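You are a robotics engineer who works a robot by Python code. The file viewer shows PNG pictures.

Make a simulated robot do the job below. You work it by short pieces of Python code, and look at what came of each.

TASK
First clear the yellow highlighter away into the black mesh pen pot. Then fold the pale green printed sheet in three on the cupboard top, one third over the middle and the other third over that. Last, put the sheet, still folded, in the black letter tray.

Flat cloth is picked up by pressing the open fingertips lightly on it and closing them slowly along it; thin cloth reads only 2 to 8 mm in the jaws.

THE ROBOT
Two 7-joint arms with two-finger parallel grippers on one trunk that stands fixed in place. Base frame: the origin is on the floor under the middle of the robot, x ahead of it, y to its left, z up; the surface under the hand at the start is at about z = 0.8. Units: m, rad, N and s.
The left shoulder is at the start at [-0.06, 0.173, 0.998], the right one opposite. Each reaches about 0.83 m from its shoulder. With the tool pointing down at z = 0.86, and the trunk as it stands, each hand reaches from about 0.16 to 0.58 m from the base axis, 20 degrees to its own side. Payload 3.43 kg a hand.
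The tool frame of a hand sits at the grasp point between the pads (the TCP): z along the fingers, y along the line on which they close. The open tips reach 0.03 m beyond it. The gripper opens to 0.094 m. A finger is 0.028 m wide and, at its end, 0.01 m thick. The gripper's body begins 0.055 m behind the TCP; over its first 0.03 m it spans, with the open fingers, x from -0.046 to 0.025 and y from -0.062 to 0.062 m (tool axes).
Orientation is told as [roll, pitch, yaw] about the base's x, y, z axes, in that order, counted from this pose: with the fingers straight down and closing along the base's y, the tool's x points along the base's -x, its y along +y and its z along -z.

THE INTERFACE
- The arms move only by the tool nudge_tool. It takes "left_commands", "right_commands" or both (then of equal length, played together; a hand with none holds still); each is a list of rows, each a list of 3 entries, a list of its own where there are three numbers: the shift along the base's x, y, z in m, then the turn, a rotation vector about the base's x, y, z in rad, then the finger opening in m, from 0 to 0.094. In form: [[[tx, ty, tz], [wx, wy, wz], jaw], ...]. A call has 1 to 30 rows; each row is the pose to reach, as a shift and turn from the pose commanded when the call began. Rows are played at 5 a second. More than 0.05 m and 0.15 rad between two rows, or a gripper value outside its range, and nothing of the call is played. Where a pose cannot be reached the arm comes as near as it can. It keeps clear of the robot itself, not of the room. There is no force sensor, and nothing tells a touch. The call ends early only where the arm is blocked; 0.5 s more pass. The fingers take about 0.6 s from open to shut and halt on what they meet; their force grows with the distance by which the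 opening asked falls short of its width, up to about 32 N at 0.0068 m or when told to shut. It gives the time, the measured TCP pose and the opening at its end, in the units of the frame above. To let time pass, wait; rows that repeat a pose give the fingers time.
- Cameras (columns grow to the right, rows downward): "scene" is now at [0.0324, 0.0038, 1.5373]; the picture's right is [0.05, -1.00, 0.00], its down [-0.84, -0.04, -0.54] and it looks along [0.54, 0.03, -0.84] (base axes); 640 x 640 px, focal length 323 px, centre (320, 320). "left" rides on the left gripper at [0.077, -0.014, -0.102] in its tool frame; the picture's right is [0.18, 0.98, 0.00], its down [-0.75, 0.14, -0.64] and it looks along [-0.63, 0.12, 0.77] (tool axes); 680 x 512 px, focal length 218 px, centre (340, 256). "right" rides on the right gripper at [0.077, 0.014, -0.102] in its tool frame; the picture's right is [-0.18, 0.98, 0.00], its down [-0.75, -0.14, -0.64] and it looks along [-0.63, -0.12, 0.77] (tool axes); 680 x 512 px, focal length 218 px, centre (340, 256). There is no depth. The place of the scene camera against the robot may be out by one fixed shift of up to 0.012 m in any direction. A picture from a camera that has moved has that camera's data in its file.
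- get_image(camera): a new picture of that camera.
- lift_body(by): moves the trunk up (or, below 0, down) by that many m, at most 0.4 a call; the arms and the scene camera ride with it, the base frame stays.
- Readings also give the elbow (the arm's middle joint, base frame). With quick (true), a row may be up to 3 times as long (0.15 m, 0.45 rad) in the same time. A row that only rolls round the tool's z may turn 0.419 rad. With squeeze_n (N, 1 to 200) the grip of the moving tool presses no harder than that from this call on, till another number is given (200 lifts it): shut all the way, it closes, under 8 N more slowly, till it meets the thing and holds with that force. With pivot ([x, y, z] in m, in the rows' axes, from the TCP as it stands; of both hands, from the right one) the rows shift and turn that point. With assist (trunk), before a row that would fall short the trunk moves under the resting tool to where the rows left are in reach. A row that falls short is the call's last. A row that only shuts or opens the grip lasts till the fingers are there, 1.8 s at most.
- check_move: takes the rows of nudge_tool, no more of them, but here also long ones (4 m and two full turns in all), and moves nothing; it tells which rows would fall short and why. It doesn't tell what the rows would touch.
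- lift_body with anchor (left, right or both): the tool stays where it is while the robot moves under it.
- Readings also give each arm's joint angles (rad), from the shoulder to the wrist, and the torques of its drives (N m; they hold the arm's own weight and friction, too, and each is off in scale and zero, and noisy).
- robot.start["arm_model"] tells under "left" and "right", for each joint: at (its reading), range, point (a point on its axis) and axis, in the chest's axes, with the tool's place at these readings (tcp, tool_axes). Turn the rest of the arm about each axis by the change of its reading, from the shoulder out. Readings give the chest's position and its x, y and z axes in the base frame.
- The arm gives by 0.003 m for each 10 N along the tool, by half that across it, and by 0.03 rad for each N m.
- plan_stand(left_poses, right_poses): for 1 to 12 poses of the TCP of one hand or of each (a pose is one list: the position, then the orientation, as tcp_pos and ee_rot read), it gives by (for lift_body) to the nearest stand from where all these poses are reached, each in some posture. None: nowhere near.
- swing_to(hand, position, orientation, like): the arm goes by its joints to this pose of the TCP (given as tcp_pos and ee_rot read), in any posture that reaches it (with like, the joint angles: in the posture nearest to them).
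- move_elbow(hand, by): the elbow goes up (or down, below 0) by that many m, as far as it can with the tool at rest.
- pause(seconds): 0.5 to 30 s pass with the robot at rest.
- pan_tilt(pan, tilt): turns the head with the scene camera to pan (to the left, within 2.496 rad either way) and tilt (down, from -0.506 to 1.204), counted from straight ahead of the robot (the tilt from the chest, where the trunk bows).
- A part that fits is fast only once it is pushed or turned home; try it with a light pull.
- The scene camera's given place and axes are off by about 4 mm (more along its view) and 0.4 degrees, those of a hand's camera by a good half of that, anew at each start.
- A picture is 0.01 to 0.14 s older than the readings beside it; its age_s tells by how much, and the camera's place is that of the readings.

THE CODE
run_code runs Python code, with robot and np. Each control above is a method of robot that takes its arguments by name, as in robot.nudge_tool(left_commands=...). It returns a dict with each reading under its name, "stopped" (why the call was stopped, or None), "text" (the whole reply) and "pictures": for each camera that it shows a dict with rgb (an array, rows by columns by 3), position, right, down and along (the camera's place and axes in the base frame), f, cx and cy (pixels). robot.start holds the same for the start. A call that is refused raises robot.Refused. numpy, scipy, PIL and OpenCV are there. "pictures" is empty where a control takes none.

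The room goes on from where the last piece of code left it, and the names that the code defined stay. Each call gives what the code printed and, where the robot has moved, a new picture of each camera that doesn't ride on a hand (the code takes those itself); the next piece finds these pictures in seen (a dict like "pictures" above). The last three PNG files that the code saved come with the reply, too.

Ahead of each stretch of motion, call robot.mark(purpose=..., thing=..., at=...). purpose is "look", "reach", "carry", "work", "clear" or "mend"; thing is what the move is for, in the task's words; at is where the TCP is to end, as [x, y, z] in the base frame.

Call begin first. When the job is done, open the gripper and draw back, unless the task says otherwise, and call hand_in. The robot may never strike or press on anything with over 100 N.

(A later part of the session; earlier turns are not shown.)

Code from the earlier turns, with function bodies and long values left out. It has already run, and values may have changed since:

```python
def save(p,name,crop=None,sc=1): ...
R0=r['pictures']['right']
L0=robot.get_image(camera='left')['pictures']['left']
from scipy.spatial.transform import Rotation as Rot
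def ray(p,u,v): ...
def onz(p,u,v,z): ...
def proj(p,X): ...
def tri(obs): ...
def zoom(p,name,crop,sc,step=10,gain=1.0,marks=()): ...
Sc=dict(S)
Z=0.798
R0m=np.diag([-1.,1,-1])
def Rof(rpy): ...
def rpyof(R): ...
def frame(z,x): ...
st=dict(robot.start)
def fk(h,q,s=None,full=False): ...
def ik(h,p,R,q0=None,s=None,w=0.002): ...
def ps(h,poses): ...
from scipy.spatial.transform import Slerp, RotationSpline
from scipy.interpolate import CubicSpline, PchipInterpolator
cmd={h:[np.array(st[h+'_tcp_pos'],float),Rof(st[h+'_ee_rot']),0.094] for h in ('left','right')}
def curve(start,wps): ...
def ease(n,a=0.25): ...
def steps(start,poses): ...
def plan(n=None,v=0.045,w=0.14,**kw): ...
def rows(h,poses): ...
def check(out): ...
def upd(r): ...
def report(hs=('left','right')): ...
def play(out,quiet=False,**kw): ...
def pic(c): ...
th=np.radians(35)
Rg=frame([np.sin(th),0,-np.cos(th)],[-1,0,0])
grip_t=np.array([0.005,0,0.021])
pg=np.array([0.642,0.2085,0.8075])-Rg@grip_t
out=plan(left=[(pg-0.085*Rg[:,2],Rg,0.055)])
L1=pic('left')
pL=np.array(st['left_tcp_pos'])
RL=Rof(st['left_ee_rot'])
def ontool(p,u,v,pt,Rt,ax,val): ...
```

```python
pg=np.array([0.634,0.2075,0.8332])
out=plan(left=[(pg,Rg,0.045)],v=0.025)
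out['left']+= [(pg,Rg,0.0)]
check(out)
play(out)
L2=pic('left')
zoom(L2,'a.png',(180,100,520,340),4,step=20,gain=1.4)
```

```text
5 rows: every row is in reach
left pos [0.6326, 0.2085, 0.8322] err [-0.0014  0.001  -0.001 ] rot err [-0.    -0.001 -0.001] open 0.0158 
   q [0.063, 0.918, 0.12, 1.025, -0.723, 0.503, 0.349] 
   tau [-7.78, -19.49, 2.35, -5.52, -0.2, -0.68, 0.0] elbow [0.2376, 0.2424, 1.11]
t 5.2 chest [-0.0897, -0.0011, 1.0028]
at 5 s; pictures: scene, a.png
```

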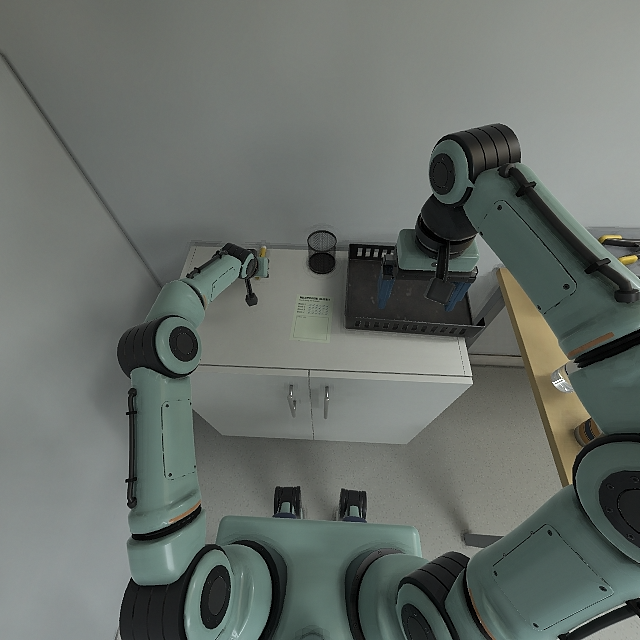

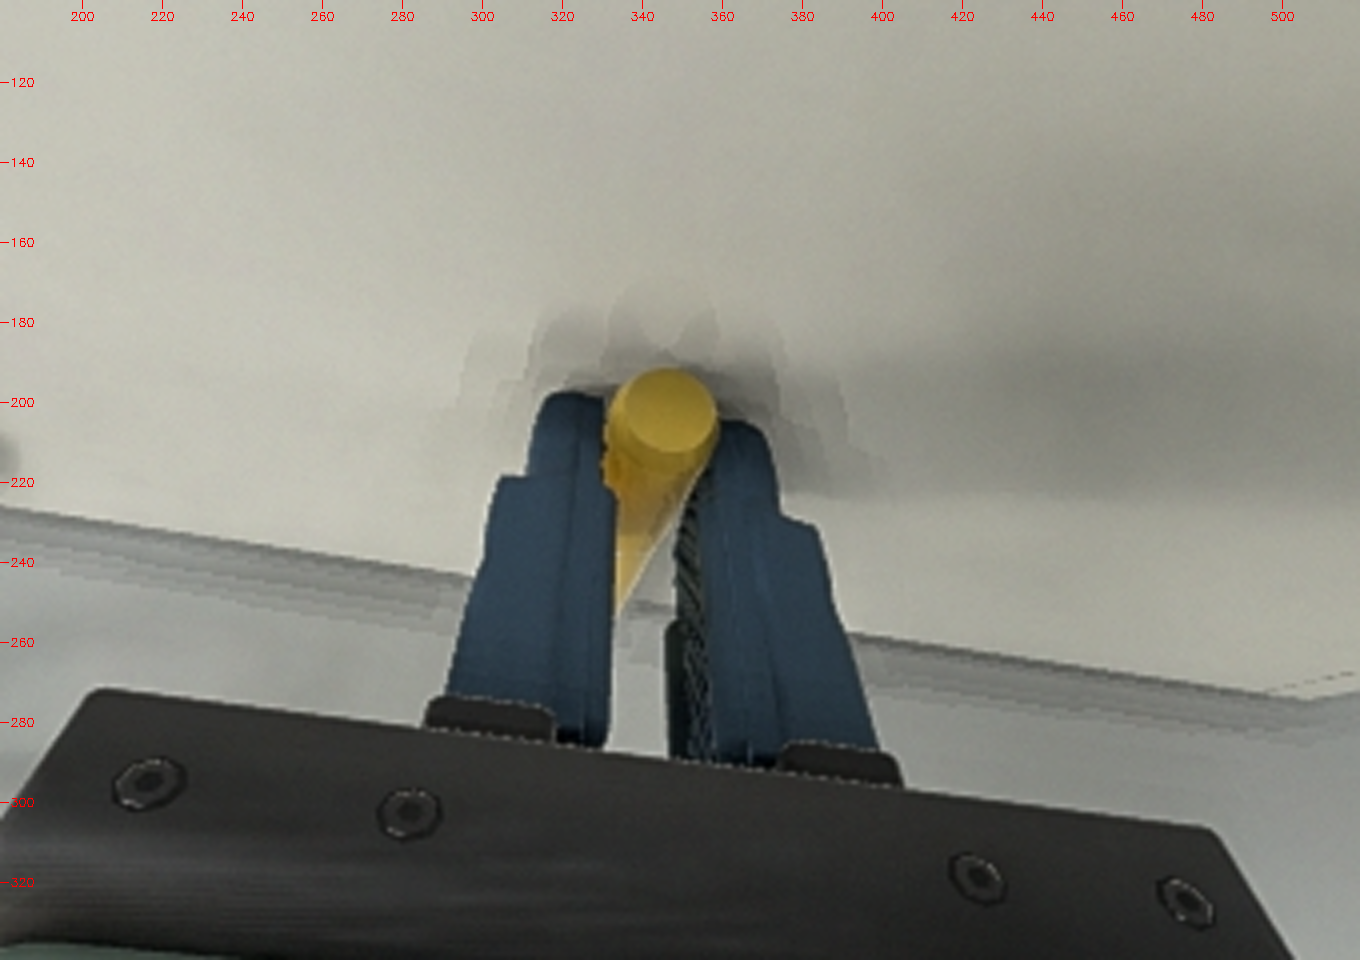

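```python
pL=np.array(st['left_tcp_pos']);RL=Rof(st['left_ee_rot'])
tip_t=RL.T@(np.array([0.752,0.2085,0.8075])-pL); top_t=RL.T@(np.array([0.6213,0.2085,0.8075])-pL)
print(tip_t,top_t)
lean=15;a=-30
el=th-np.radians(lean);aa=np.radians(a)
Rr=frame([np.cos(aa)*np.cos(el),np.sin(aa)*np.cos(el),-np.sin(el)],[0,0,1])
pd=Rr@(tip_t-top_t);pd/=np.linalg.norm(pd)
tip=np.array([0.697,0.024,0.813])+0.018*np.array([np.cos(aa),np.sin(aa),0])
p1=tip-Rr@tip_t; p0=p1-0.105*pd
sl=Slerp([0,1],Rot.from_matrix([Rg,Rr]))
wps=[(pg+[-0.012,0,0.045],Rg,0),(np.array([0.605,0.19,0.965]),sl(0.25).as_matrix(),0),(np.array([0.615,0.125,1.015]),sl(0.68).as_matrix(),0),(p0,Rr,0)]
out=plan(left=wps,w=0.148);check(out)
q=st['left_joint angles']
for p,R,j in out['left']:
    q,e,er=ik('left',p,R,q)
    print(p.round(3),'tip',(p+R@tip_t).round(3),'cam',(p+R@[0.077,-0.014,-0.102]).round(3),q.round(2))
```

```text
[-0.08353864  0.0001194   0.0888129 ] [ 2.34393412e-02 -1.12999981e-05  1.37250558e-02]
25 rows: every row is in reach
[0.631 0.208 0.845] tip [0.75  0.208 0.82 ] cam [0.509 0.193 0.885] [ 0.06  0.9   0.13  1.03 -0.72  0.52  0.34]
[0.625 0.208 0.865] tip [0.745 0.208 0.84 ] cam [0.504 0.193 0.904] [ 0.05  0.85  0.13  1.07 -0.71  0.54  0.35]
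[0.621 0.207 0.884] tip [0.74  0.209 0.858] cam [0.5   0.192 0.924] [ 0.05  0.81  0.15  1.08 -0.69  0.57  0.35]
[0.617 0.207 0.902] tip [0.735 0.213 0.874] cam [0.498 0.187 0.947] [ 0.07  0.78  0.18  1.07 -0.63  0.63  0.37]
[0.612 0.204 0.921] tip [0.729 0.217 0.889] cam [0.496 0.181 0.971] [ 0.08  0.75  0.22  1.05 -0.56  0.69  0.41]
[0.609 0.2   0.939] tip [0.723 0.219 0.901] cam [0.496 0.173 0.995] [ 0.09  0.73  0.25  1.02 -0.48  0.75  0.48]
[0.606 0.195 0.953] tip [0.717 0.219 0.91 ] cam [0.498 0.165 1.016] [ 0.1   0.73  0.27  0.99 -0.41  0.8   0.55]
[0.605 0.19  0.964] tip [0.713 0.218 0.914] cam [0.501 0.159 1.033] [ 0.11  0.72  0.29  0.96 -0.35  0.83  0.62]
[0.605 0.185 0.973] tip [0.709 0.216 0.917] cam [0.507 0.153 1.049] [ 0.12  0.72  0.3   0.94 -0.28  0.85  0.71]
[0.606 0.179 0.981] tip [0.705 0.212 0.919] cam [0.512 0.147 1.064] [ 0.13  0.72  0.32  0.92 -0.22  0.86  0.79]
[0.606 0.172 0.989] tip [0.701 0.206 0.919] cam [0.518 0.142 1.078] [ 0.14  0.72  0.33  0.92 -0.16  0.86  0.89]
[0.608 0.165 0.996] tip [0.697 0.198 0.92 ] cam [0.525 0.137 1.09 ] [ 0.15  0.72  0.34  0.92 -0.1   0.84  0.98]
[0.609 0.156 1.002] tip [0.693 0.189 0.919] cam [0.531 0.133 1.101] [ 0.15  0.71  0.35  0.94 -0.05  0.81  1.08]
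[0.611 0.148 1.007] tip [0.689 0.177 0.918] cam [0.538 0.129 1.111] [0.16 0.7  0.36 0.97 0.01 0.76 1.17]
[0.612 0.139 1.011] tip [0.686 0.165 0.917] cam [0.544 0.126 1.119] [0.17 0.69 0.37 1.01 0.07 0.71 1.26]
[0.614 0.13  1.014] tip [0.682 0.151 0.915] cam [0.55  0.124 1.125] [0.17 0.68 0.38 1.05 0.13 0.64 1.35]
[0.616 0.12  1.016] tip [0.68  0.136 0.913] cam [0.555 0.122 1.129] [0.18 0.67 0.39 1.1  0.19 0.57 1.43]
[0.619 0.11  1.018] tip [0.679 0.12  0.912] cam [0.561 0.119 1.133] [0.17 0.67 0.4  1.14 0.26 0.49 1.51]
[0.623 0.1   1.02 ] tip [0.679 0.102 0.911] cam [0.567 0.117 1.135] [0.17 0.67 0.41 1.18 0.32 0.4  1.58]
[0.627 0.089 1.021] tip [0.68  0.084 0.911] cam [0.573 0.114 1.135] [0.16 0.68 0.42 1.21 0.38 0.32 1.66]
[0.631 0.079 1.022] tip [0.682 0.067 0.912] cam [0.578 0.111 1.135] [0.15 0.69 0.43 1.23 0.44 0.24 1.72]
[0.635 0.071 1.023] tip [0.684 0.053 0.913] cam [0.582 0.108 1.134] [0.14 0.7  0.44 1.24 0.49 0.18 1.77]
[0.638 0.064 1.023] tip [0.686 0.041 0.913] cam [0.585 0.106 1.133] [0.13 0.71 0.45 1.25 0.52 0.12 1.8 ]
[0.64  0.059 1.023] tip [0.688 0.033 0.914] cam [0.587 0.104 1.131] [0.12 0.72 0.46 1.26 0.55 0.09 1.82]
[0.642 0.056 1.023] tip [0.689 0.029 0.914] cam [0.588 0.103 1.131] [0.12 0.72 0.47 1.26 0.56 0.06 1.84]
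at 5 s; pictures: scene
```

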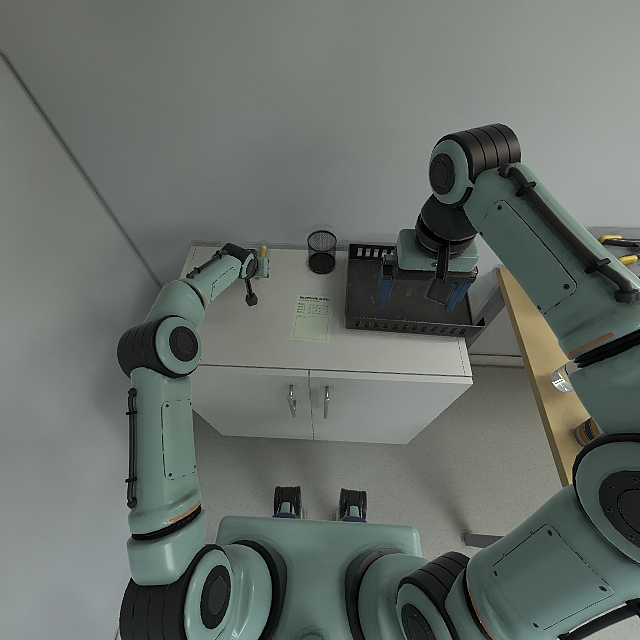

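```python
robot.mark(purpose='carry',thing='yellow highlighter',at=list(map(float,p1)))
play(out)
L3=pic('left');S3=pic('scene')
pL=np.array(st['left_tcp_pos']);RL=Rof(st['left_ee_rot'])
mk=[pL+RL@tip_t,pL+RL@top_t,[0.697,0.024,0.89]]
zoom(L3,'a.png',(140,100,540,400),3,step=20,gain=1.4,marks=mk)
zoom(S3,'b.png',(240,150,380,300),6,step=20,gain=1.4,marks=mk)
```

```text
left pos [0.6404, 0.0577, 1.0232] err [-0.0011  0.0014 -0.0001] rot err [ 0.003  0.004 -0.004] open 0.0001 
   q [0.12, 0.717, 0.466, 1.264, 0.553, 0.068, 1.847] 
   tau [-7.57, -17.72, 4.68, -5.98, 0.1, -0.44, 0.02] elbow [0.2044, 0.2616, 1.1652]
t 10.6 chest [-0.0907, -0.0004, 1.0033]
at 11 s; pictures: scene, a.png, b.png
```

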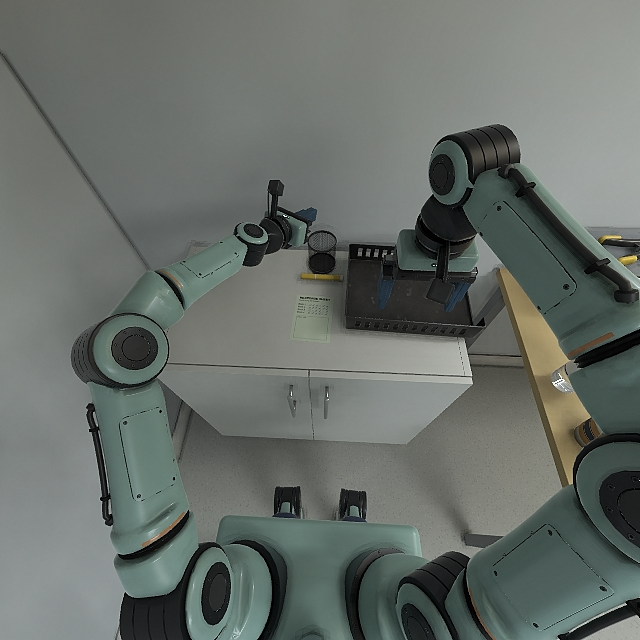

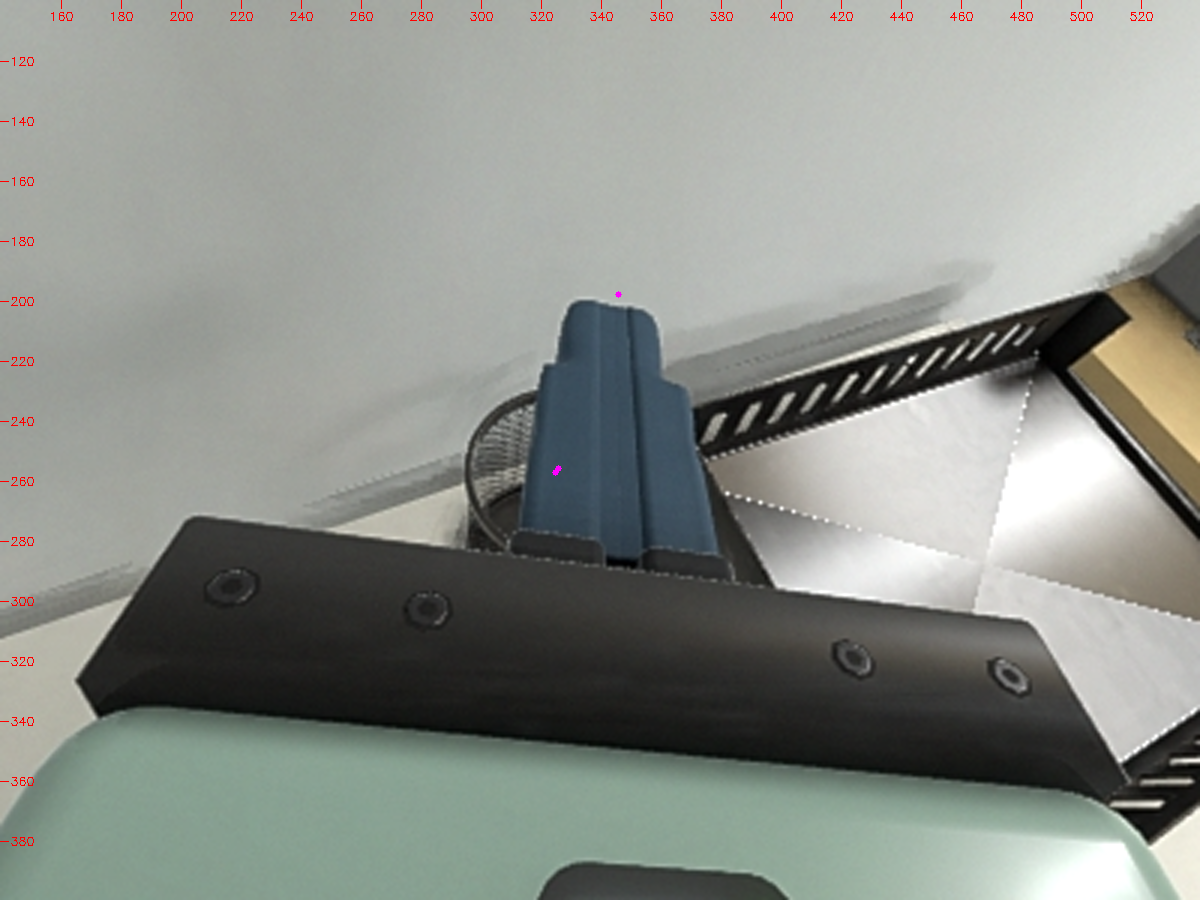

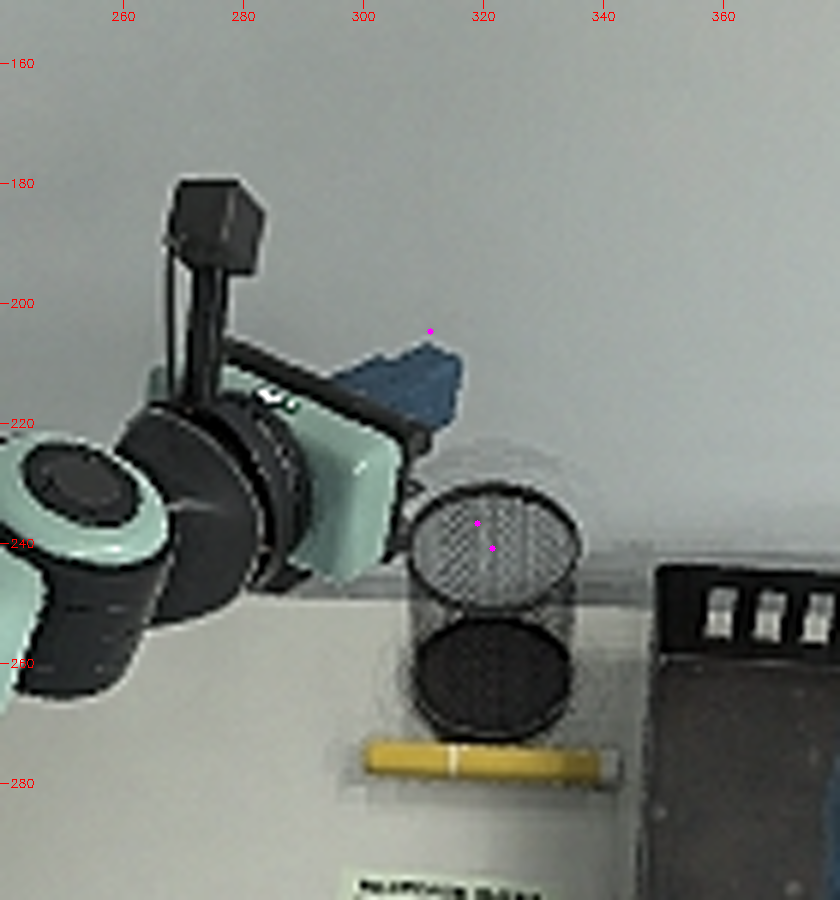

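```python
R3=pic('right')
e1=onz(S3,300.3,275.2,0.8065);e2=onz(S3,342.5,277.3,0.8065);print(e1,e2,np.linalg.norm(e1-e2))
print('pot',onz(S3,321.5,240.5,0.89),onz(S3,321.5,263,Z))
zoom(R3,'a.png',(380,140,520,300),6,step=20,gain=1.4,marks=[e1,e2])
zoom(S3,'b.png',(280,220,370,350),8,step=10,gain=1.4,marks=[e1,e2,[0.5776,0.089,Z],[0.5728,-0.0149,Z],[0.423,-0.008,Z],[0.428,0.096,Z]])
def chk(h,poses):
    r=robot.check_move(**{h+'_commands':rows(h,[(np.array(p),R,0.04) for p,R in poses])});return r['text']
for x,phi in [(0.632,0),(0.632,15),(0.632,25),(0.632,32),(0.58,0),(0.58,10),(0.58,15),(0.55,0),(0.55,8),(0.53,0)]:
    f=np.radians(phi)
    R=frame([np.sin(f),0,-np.cos(f)],[0,1,0])
    p=np.array([x,0.05,0.8065])-0.022*R[:,2]
    print(x,phi,chk('left',[(p+[-0.05,0,0.08],R),(p,R)]))
```

```text
[0.6393548  0.08345057 0.8065    ] [ 0.63751875 -0.04057381  0.8065    ] 0.12403796559794598
pot [0.69841198 0.02416067 0.89      ] [0.69803147 0.02378715 0.798     ]
0.632 0 left hand would fall short: row 1, 2 (row 1: the arm is stretched; short by 0.025 m and 0.454 rad; no clear posture reaches the last pose from here; with assist the robot looks for a place from which the rows are in reach)
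0.632 15 left hand would fall short: row 2 (row 2: the arm is stretched; short by 0.045 m and 0.0 rad; the last pose is in reach with the trunk moved by 0.05 m; with assist the robot looks for a place from which the rows are in reach)
0.632 25 every row is in reach
0.632 32 every row is in reach
0.58 0 left hand would fall short: row 2 (row 2: the arm is stretched; short by 0.06 m and 0.0 rad; the last pose is in reach with the trunk moved by 0.05 m; with assist the robot looks for a place from which the rows are in reach)
0.58 10 every row is in reach
0.58 15 every row is in reach
0.55 0 every row is in reach
0.55 8 every row is in reach
0.53 0 every row is in reach
at 11 s; pictures: scene, a.png, b.png
```

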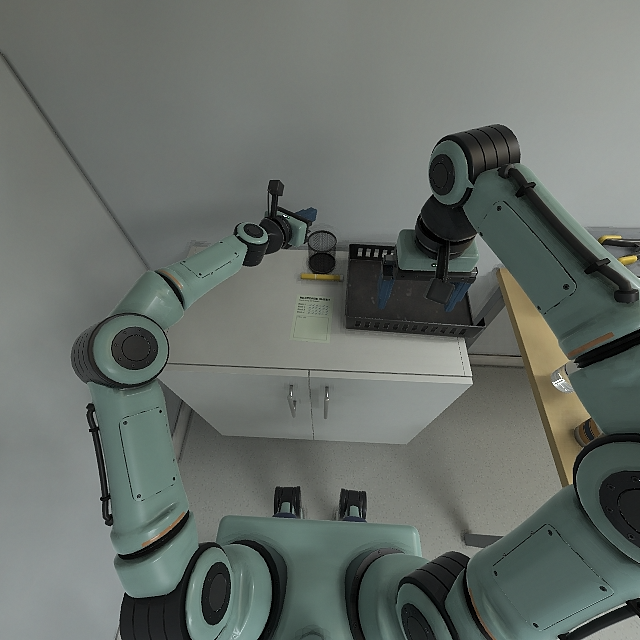

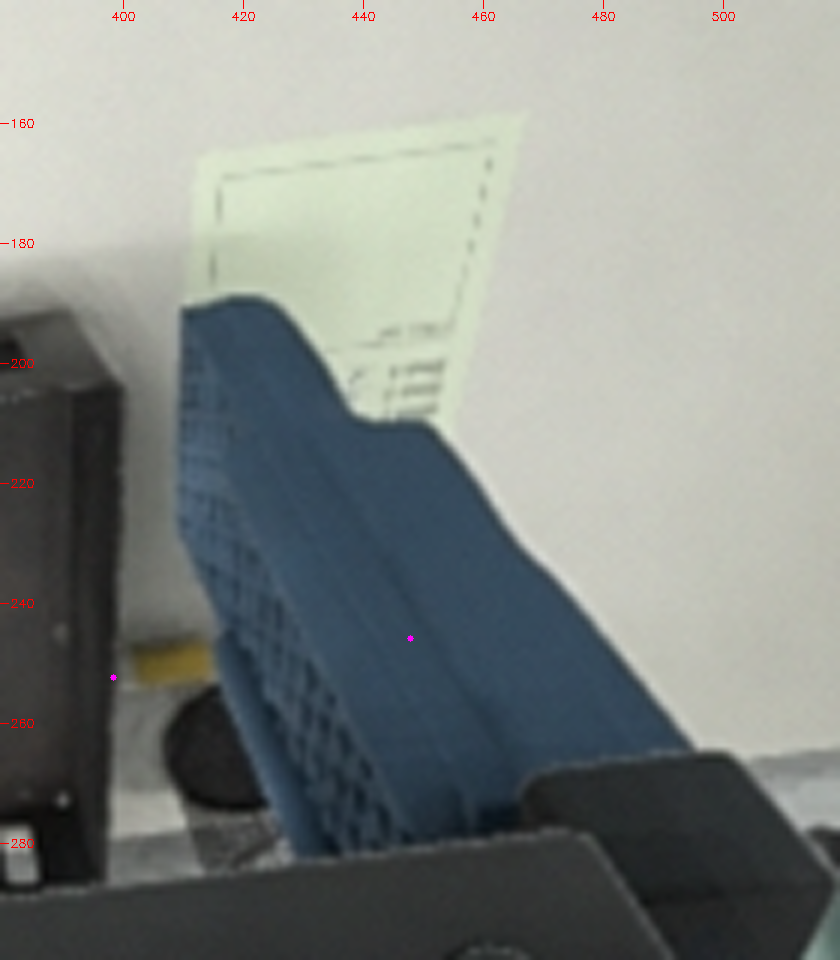

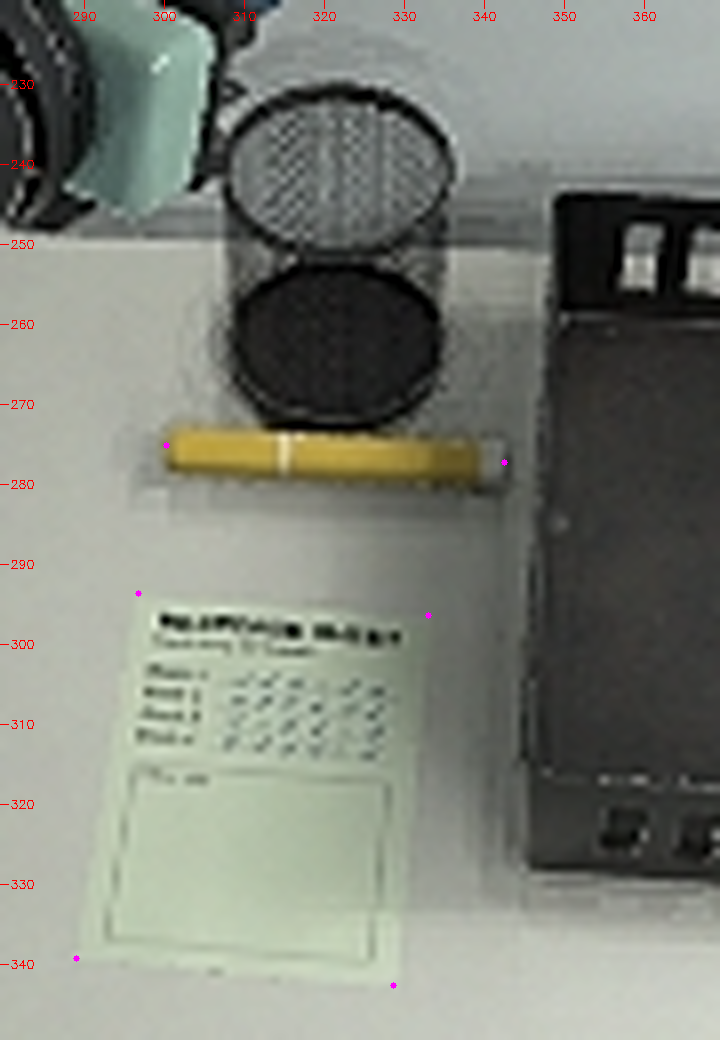

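```python
def Rphi(phi):
    f=np.radians(phi);return frame([np.sin(f),0,-np.cos(f)],[0,1,0])
Rs=Rphi(24);G=np.array([0.6385,0.068,0.8065])
ps_=G-0.0295*Rs[:,2]
pre=ps_-0.05*Rs[:,2]
sl=Slerp([0,1],Rot.from_matrix([cmd['left'][1],Rs]))
out=plan(left=[(np.array([0.605,0.068,0.955]),sl(0.6).as_matrix(),0.02),(pre,Rs,0.03)])
check(out);print(chk('left',[(pre,Rs),(ps_,Rs)]))
print(ik('left',ps_,Rs))
robot.mark(purpose='mend',thing='yellow highlighter',at=list(map(float,ps_)))
play(out)
L4=pic('left')
zoom(L4,'a.png',(160,80,520,340),4,step=20,gain=1.4,marks=[e1,e2,G])
```

```text
19 rows: every row is in reach
every row is in reach
(array([ 0.01483141,  1.29657447,  0.9892436 ,  0.59840973,  1.62122445,
       -1.15710262,  2.09102888]), np.float64(6.611922667724327e-05), np.float64(0.00048071429742260356))
left pos [0.6051, 0.0696, 0.8778] err [-0.0011  0.0016 -0.0013] rot err [ 0.001 -0.002 -0.   ] open 0.0293 
   q [-0.204, 0.984, 0.138, 0.848, 2.435, -0.913, 2.051] 
   tau [-7.58, -19.77, 2.02, -5.9, -0.32, 0.39, -0.05] elbow [0.241, 0.1646, 1.1157]
t 15.0 chest [-0.0893, -0.001, 1.002]
at 15 s; pictures: scene, a.png
```

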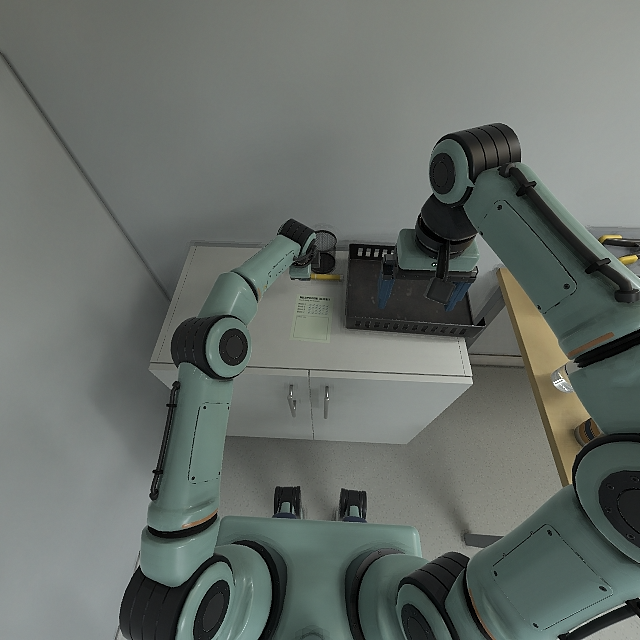

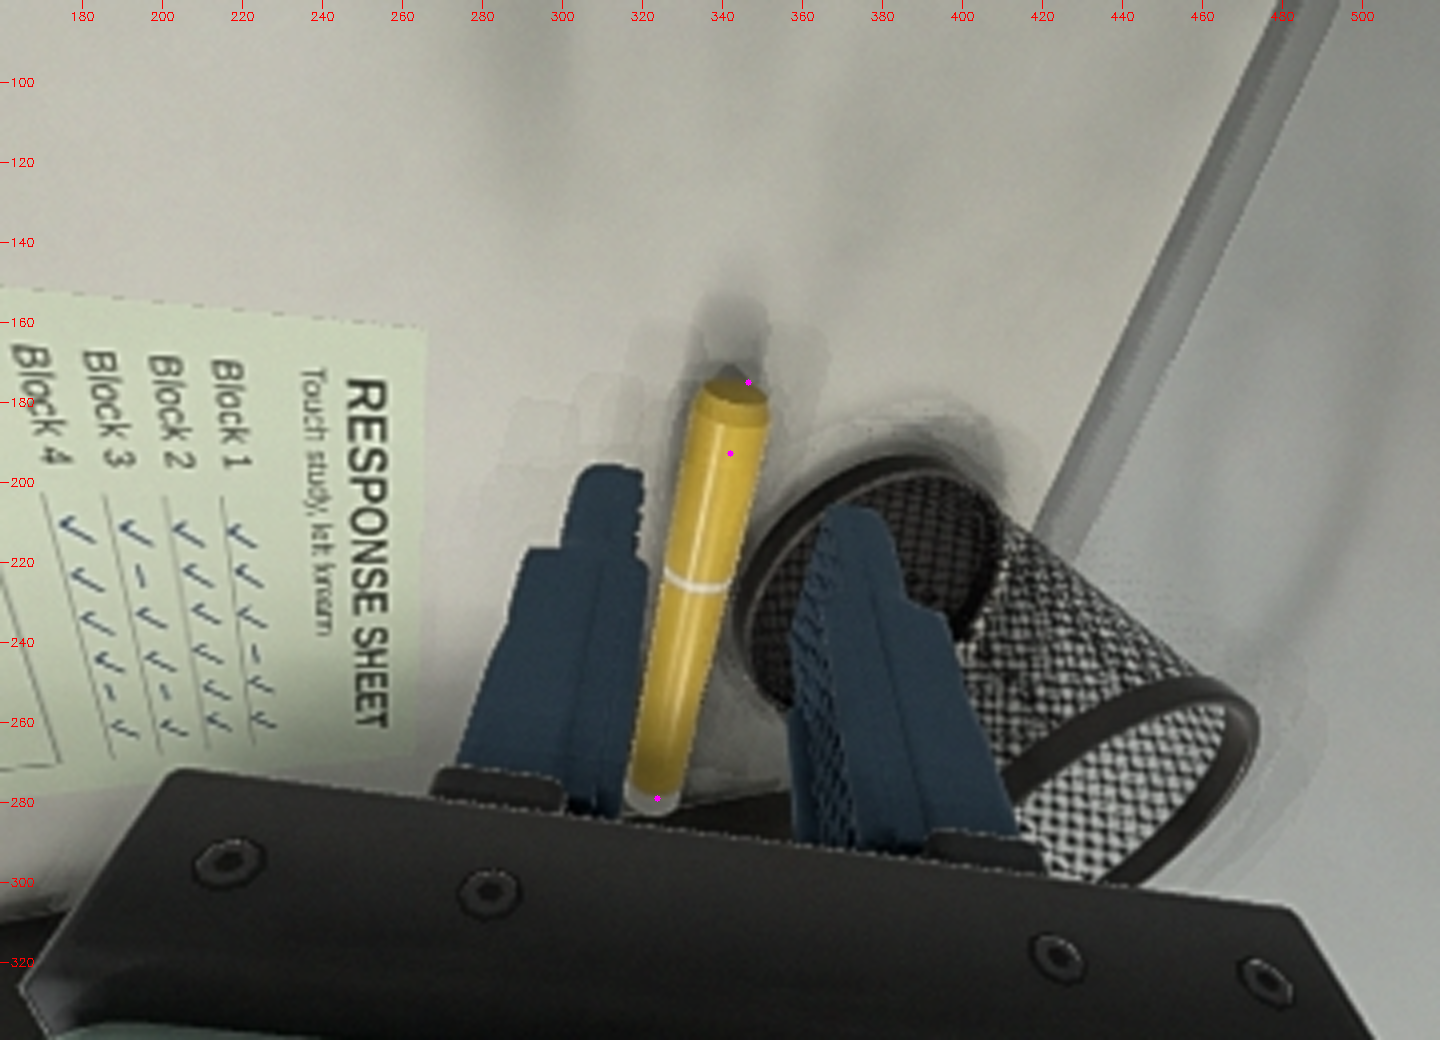

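```python
print(onz(L4,343,177,0.8065),onz(L4,322.5,279,0.8065))
cmd['left'][0]=cmd['left'][0]+np.array([-0.001,0.0013,-0.001])
G=np.array([0.637,0.0655,0.8065]);ps_=G-0.0292*Rs[:,2]
out=plan(left=[(ps_,Rs,0.024)],v=0.018)
out['left']+=[(ps_,Rs,0.0)]
play(out,squeeze_n=10)
L5=pic('left')
zoom(L5,'a.png',(240,140,460,310),6,step=20,gain=1.4)
```

```text
[0.63637716 0.08191345 0.8065    ] [ 0.63577308 -0.03995429  0.8065    ]
left pos [0.6243, 0.0649, 0.8346] err [-0.0008 -0.0006  0.0014] rot err [-0.001 -0.002  0.002] open 0.0162 
   q [-0.185, 1.152, 0.157, 0.646, 2.433, -0.93, 1.997] 
   tau [-7.94, -18.92, 1.51, -5.45, -0.33, 0.71, -0.05] elbow [0.2581, 0.148, 1.0649]
t 17.2 chest [-0.0897, -0.0011, 1.0019]
at 17 s; pictures: scene, a.png
```

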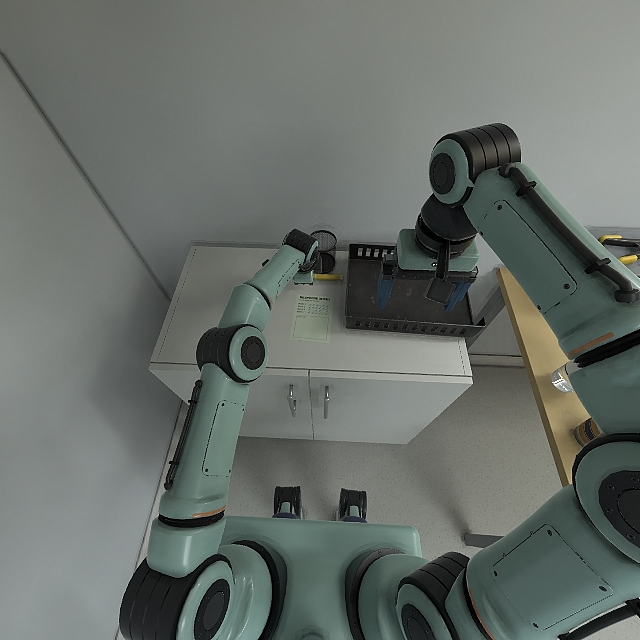

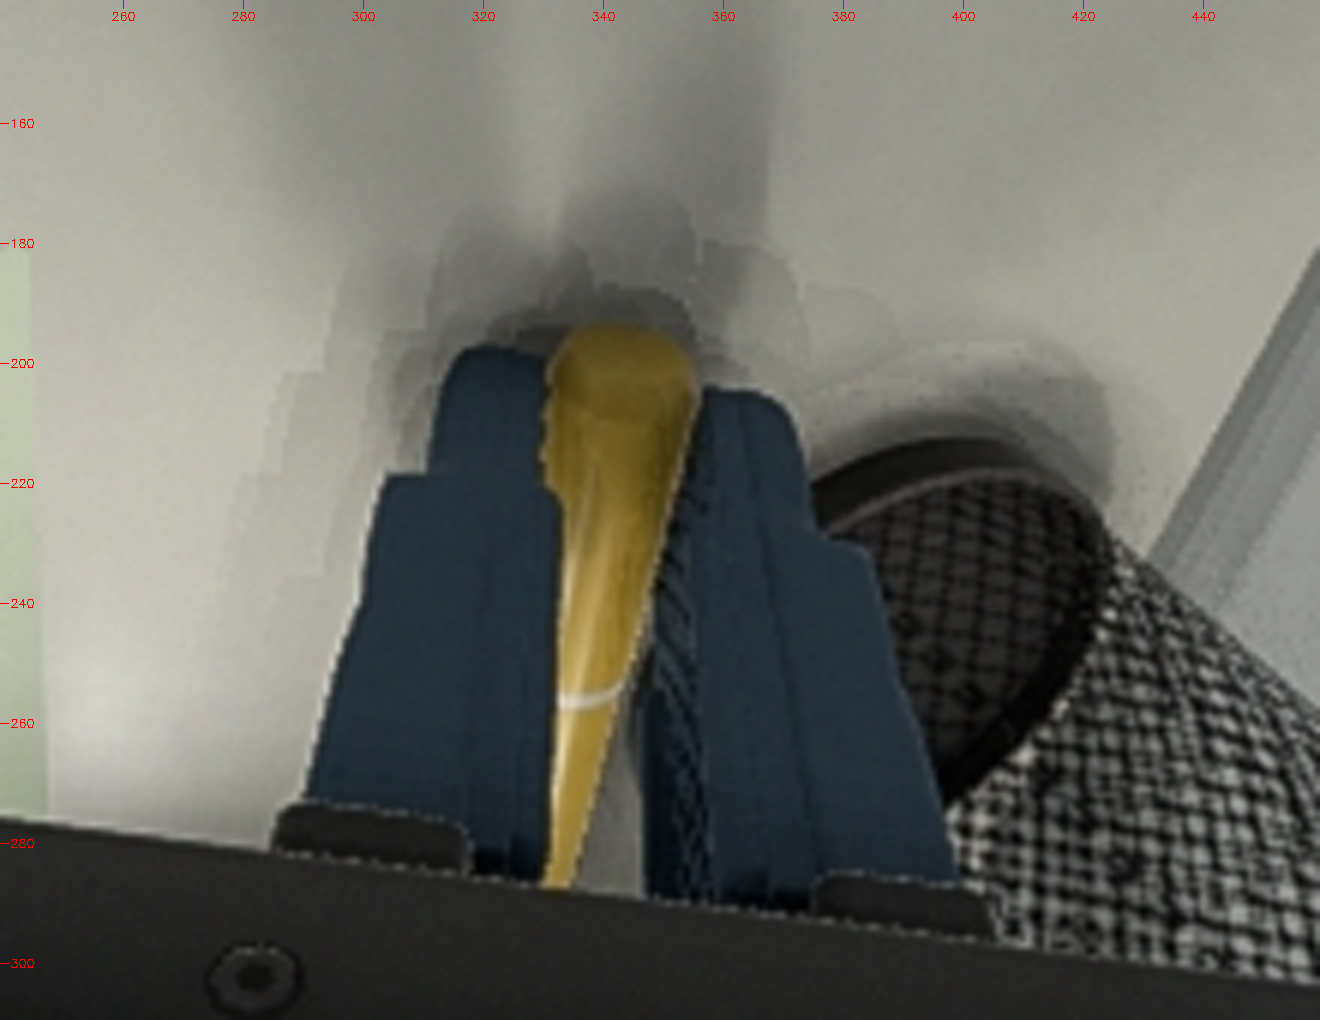

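```python
def PG(G,phi,j,d=0.0292):
    R=Rphi(phi);return (np.array(G)-d*R[:,2],R,j)
wps=[PG([0.6345,0.075,0.8092],23.5,0),PG([0.615,0.14,0.809],18,0),PG([0.582,0.203,0.8088],10,0),PG([0.538,0.222,0.8085],0,0)]
out=plan(left=wps,v=0.03);check(out)
robot.mark(purpose='mend',thing='yellow highlighter',at=list(map(float,wps[-1][0])))
play(out)
L6=pic('left')
zoom(L6,'a.png',(240,140,460,310),6,step=20,gain=1.4)
```

```text
10 rows: every row is in reach
left pos [0.5392, 0.2217, 0.8372] err [ 0.0012 -0.0003 -0.0005] rot err [-0.003  0.001  0.002] open 0.0161 
   q [0.131, 0.986, 0.358, 0.766, 2.471, -1.33, 1.735] 
   tau [-7.65, -19.43, 2.76, -5.28, -0.02, -0.21, -0.08] elbow [0.242, 0.2482, 1.0868]
t 19.7 chest [-0.0881, -0.0002, 1.0029]
at 20 s; pictures: scene, a.png
```

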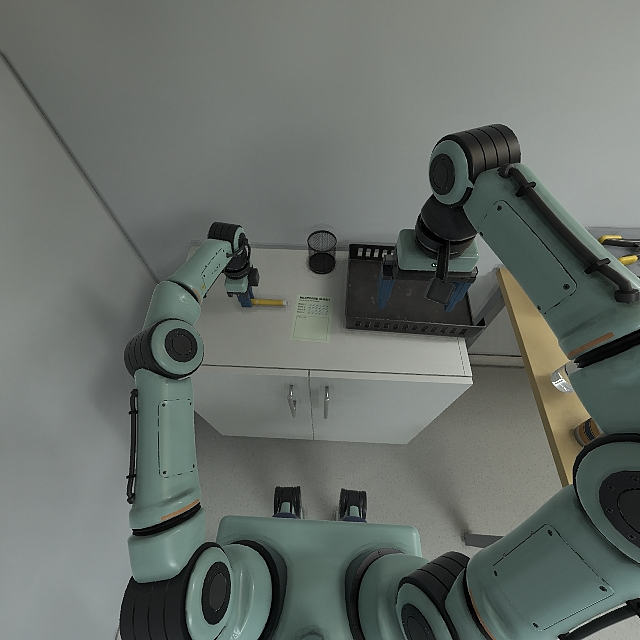

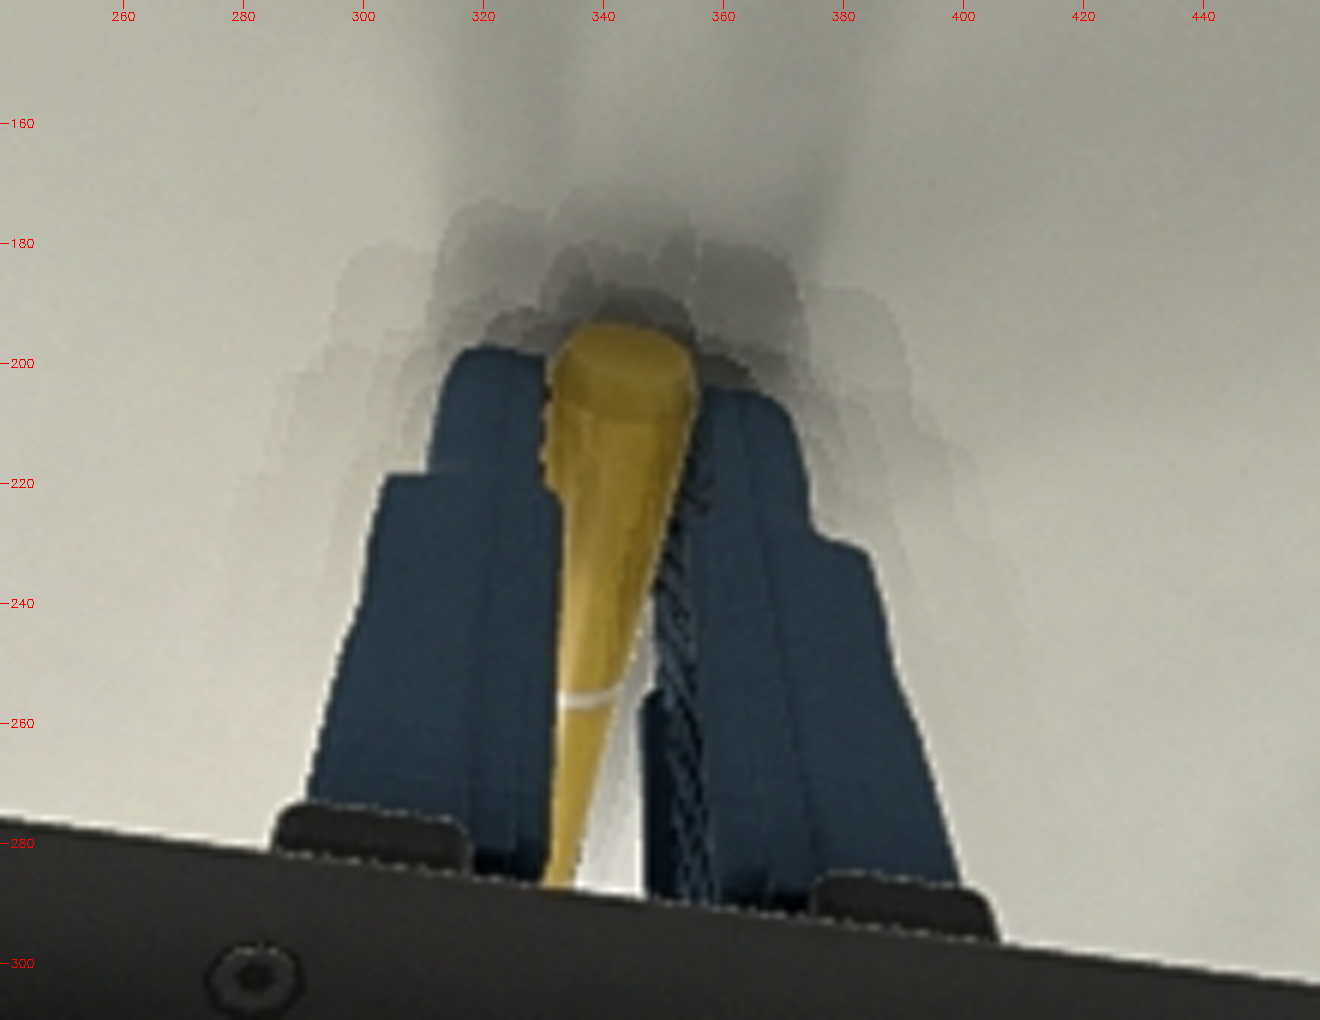

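```python
Rv=Rphi(0);p=cmd['left'][0].copy()
pg2=np.array([0.538,0.203,0.8312])
out={'left':[(p,Rv,0.025),(p+(pg2-p)*0.4,Rv,0.025),(p+(pg2-p)*0.85,Rv,0.025),(pg2,Rv,0.025),(pg2,Rv,0.0)]}
robot.mark(purpose='mend',thing='yellow highlighter',at=list(map(float,pg2)))
play(out,squeeze_n=14)
L7=pic('left');S7=pic('scene')
zoom(L7,'a.png',(240,140,460,310),6,step=20,gain=1.4)
zoom(S7,'b.png',(210,260,340,350),8,step=10,gain=1.4)
```

```text
left pos [0.5384, 0.202, 0.8315] err [ 0.0004 -0.001   0.0003] rot err [-0.002  0.001  0.002] open 0.0161 
   q [0.105, 0.998, 0.356, 0.787, 2.464, -1.311, 1.777] 
   tau [-7.47, -19.65, 3.08, -4.94, -0.05, -0.14, -0.04] elbow [0.2459, 0.2422, 1.085]
t 21.9 chest [-0.0882, -0.0002, 1.0029]
at 22 s; pictures: scene, a.png, b.png
```

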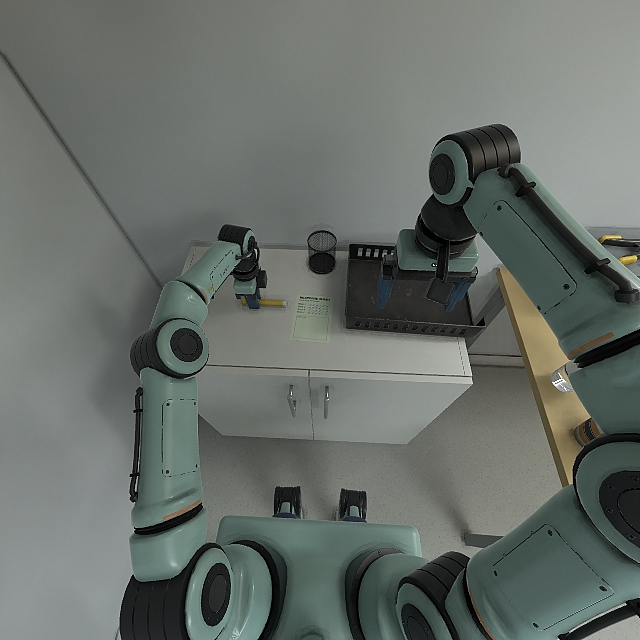

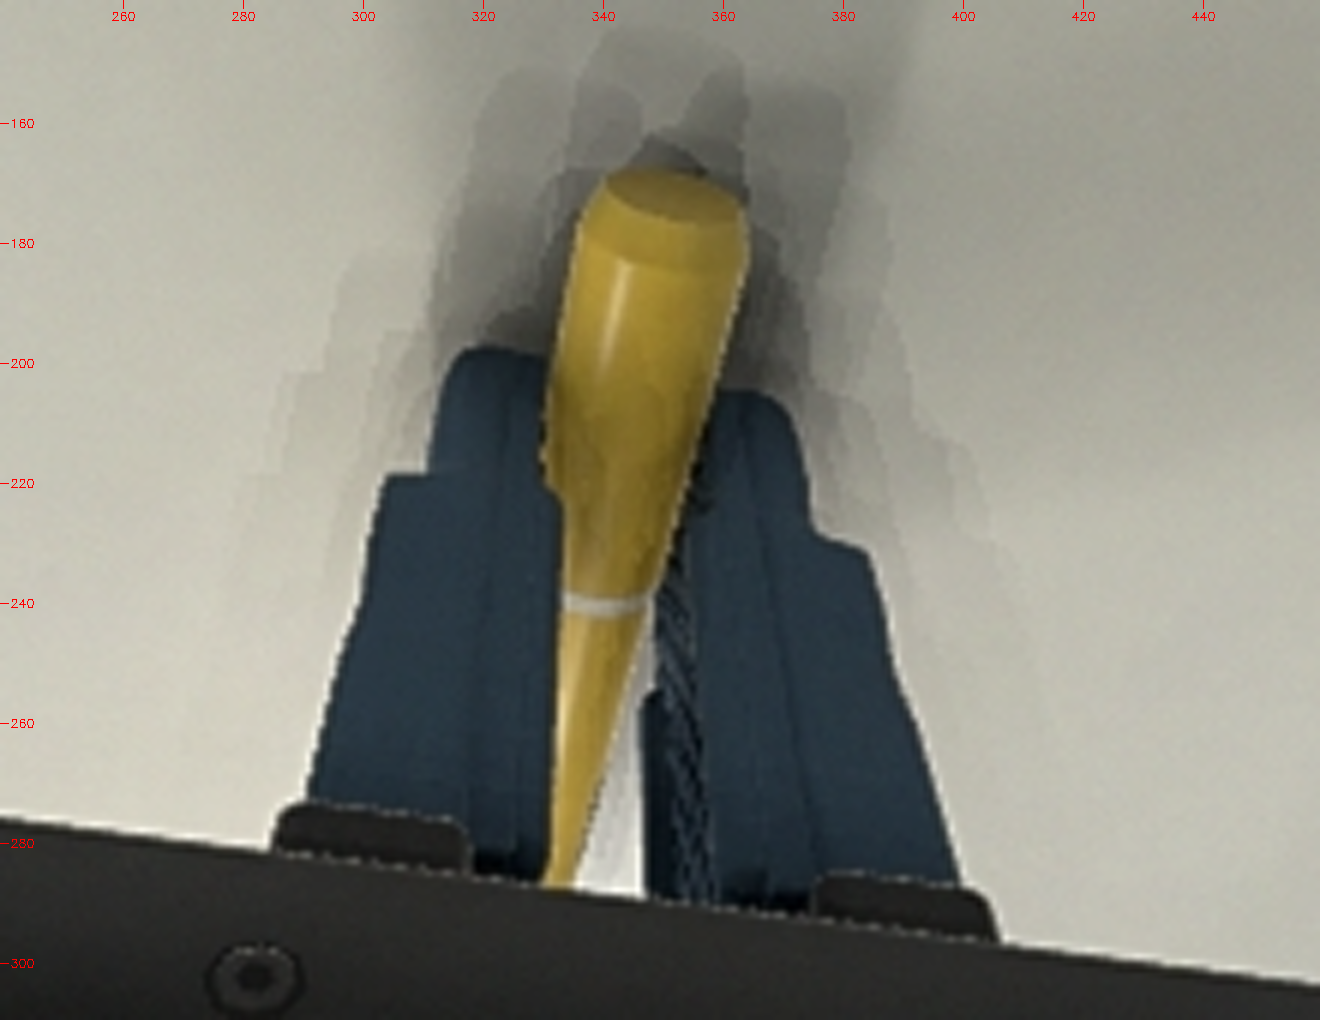

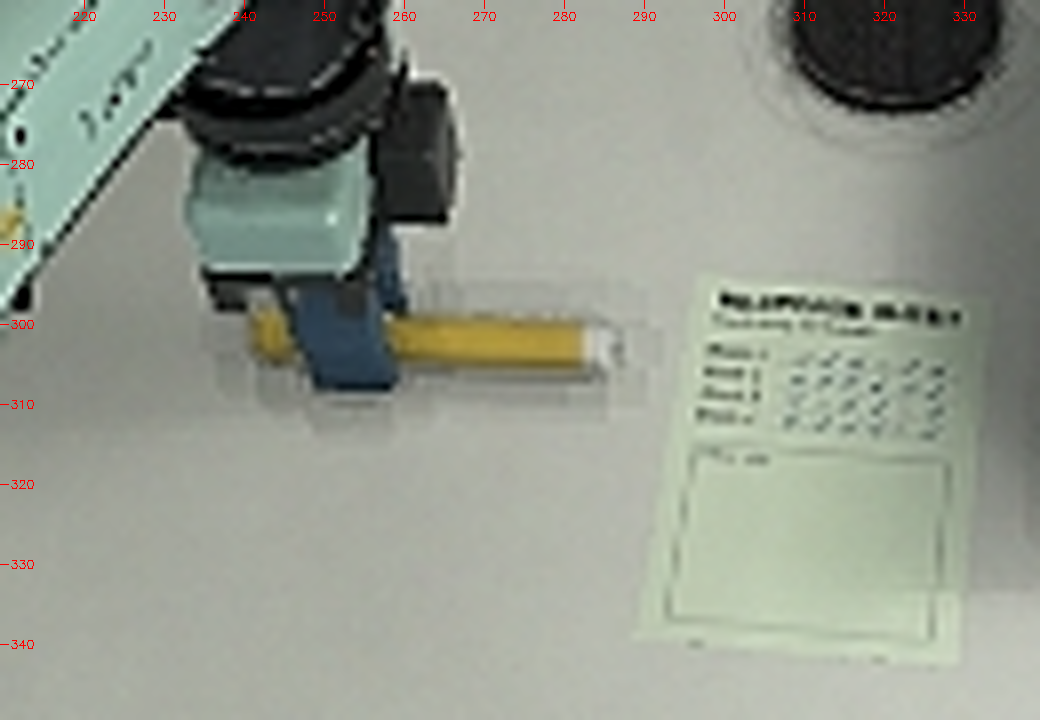

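```python
def circ(c,r,n=24): return [np.array(c)+r*np.array([np.cos(t),np.sin(t),0]) for t in np.linspace(0,2*np.pi,n,endpoint=False)]
mk=circ([0.6975,0.024,0.89],0.041)+circ([0.6975,0.024,0.799],0.041)
zoom(L1,'a.png',(50,120,230,280),6,step=20,gain=1.4,marks=mk)
zoom(L4,'b.png',(330,180,490,320),6,step=20,gain=1.4,marks=mk)
print(onz(S7,286,303,0.807),onz(S7,241.5,301.5,0.807))
pL=np.array(st['left_tcp_pos']);RL=Rof(st['left_ee_rot'])
tip_t=np.array([-0.088,0,0.0238]);top_t=np.array([0.035,0,0.0238])
aa=np.radians(-35)
Rr=frame([np.cos(aa),np.sin(aa),0],[0,0,1])
p1=np.array([0.695,0.026,0.910])-0.0238*Rr[:,2];p0=p1+[0,0,0.092]
sl=Slerp([0,1],Rot.from_matrix([Rv,Rr]))
wps=[(pg2+[0,0,0.04],sl(0.04).as_matrix(),0),(np.array([0.575,0.16,0.965]),sl(0.5).as_matrix(),0),(np.array([0.635,0.085,1.003]),sl(0.87).as_matrix(),0),(p0,Rr,0)]
out=plan(left=wps,w=0.12,v=0.035);check(out)
for p,R,j in out['left']: print(p.round(3),(p+R@tip_t).round(3))
print(chk('left',[(p0,Rr),(p1,Rr)]))
```

```text
[0.53682456 0.11477017 0.807     ] [0.53576825 0.23882572 0.807     ]
26 rows: every row is in reach
[0.538 0.203 0.841] [0.537 0.115 0.817]
[0.538 0.203 0.858] [0.536 0.116 0.833]
[0.538 0.203 0.873] [0.533 0.116 0.846]
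[0.538 0.203 0.885] [0.531 0.117 0.855]
[0.54  0.201 0.898] [0.528 0.117 0.864]
[0.542 0.198 0.911] [0.527 0.117 0.873]
[0.545 0.195 0.922] [0.527 0.116 0.879]
[0.549 0.19  0.931] [0.529 0.115 0.884]
[0.554 0.185 0.939] [0.532 0.113 0.887]
[0.559 0.179 0.946] [0.535 0.111 0.889]
[0.564 0.173 0.952] [0.54  0.109 0.891]
[0.569 0.167 0.958] [0.545 0.108 0.893]
[0.575 0.161 0.964] [0.551 0.106 0.895]
[0.58  0.154 0.971] [0.558 0.104 0.898]
[0.586 0.147 0.978] [0.566 0.101 0.901]
[0.592 0.138 0.984] [0.576 0.097 0.904]
[0.6   0.129 0.99 ] [0.586 0.093 0.908]
[0.608 0.119 0.995] [0.598 0.087 0.911]
[0.616 0.108 1.   ] [0.611 0.08  0.913]
[0.626 0.096 1.002] [0.625 0.072 0.914]
[0.636 0.084 1.003] [0.64  0.063 0.914]
[0.646 0.072 1.003] [0.656 0.054 0.914]
[0.657 0.06  1.003] [0.67  0.044 0.914]
[0.665 0.051 1.003] [0.681 0.036 0.914]
[0.672 0.044 1.002] [0.69  0.03  0.914]
[0.676 0.04  1.002] [0.695 0.026 0.914]
every row is in reach
at 22 s; pictures: scene, a.png, b.png
```

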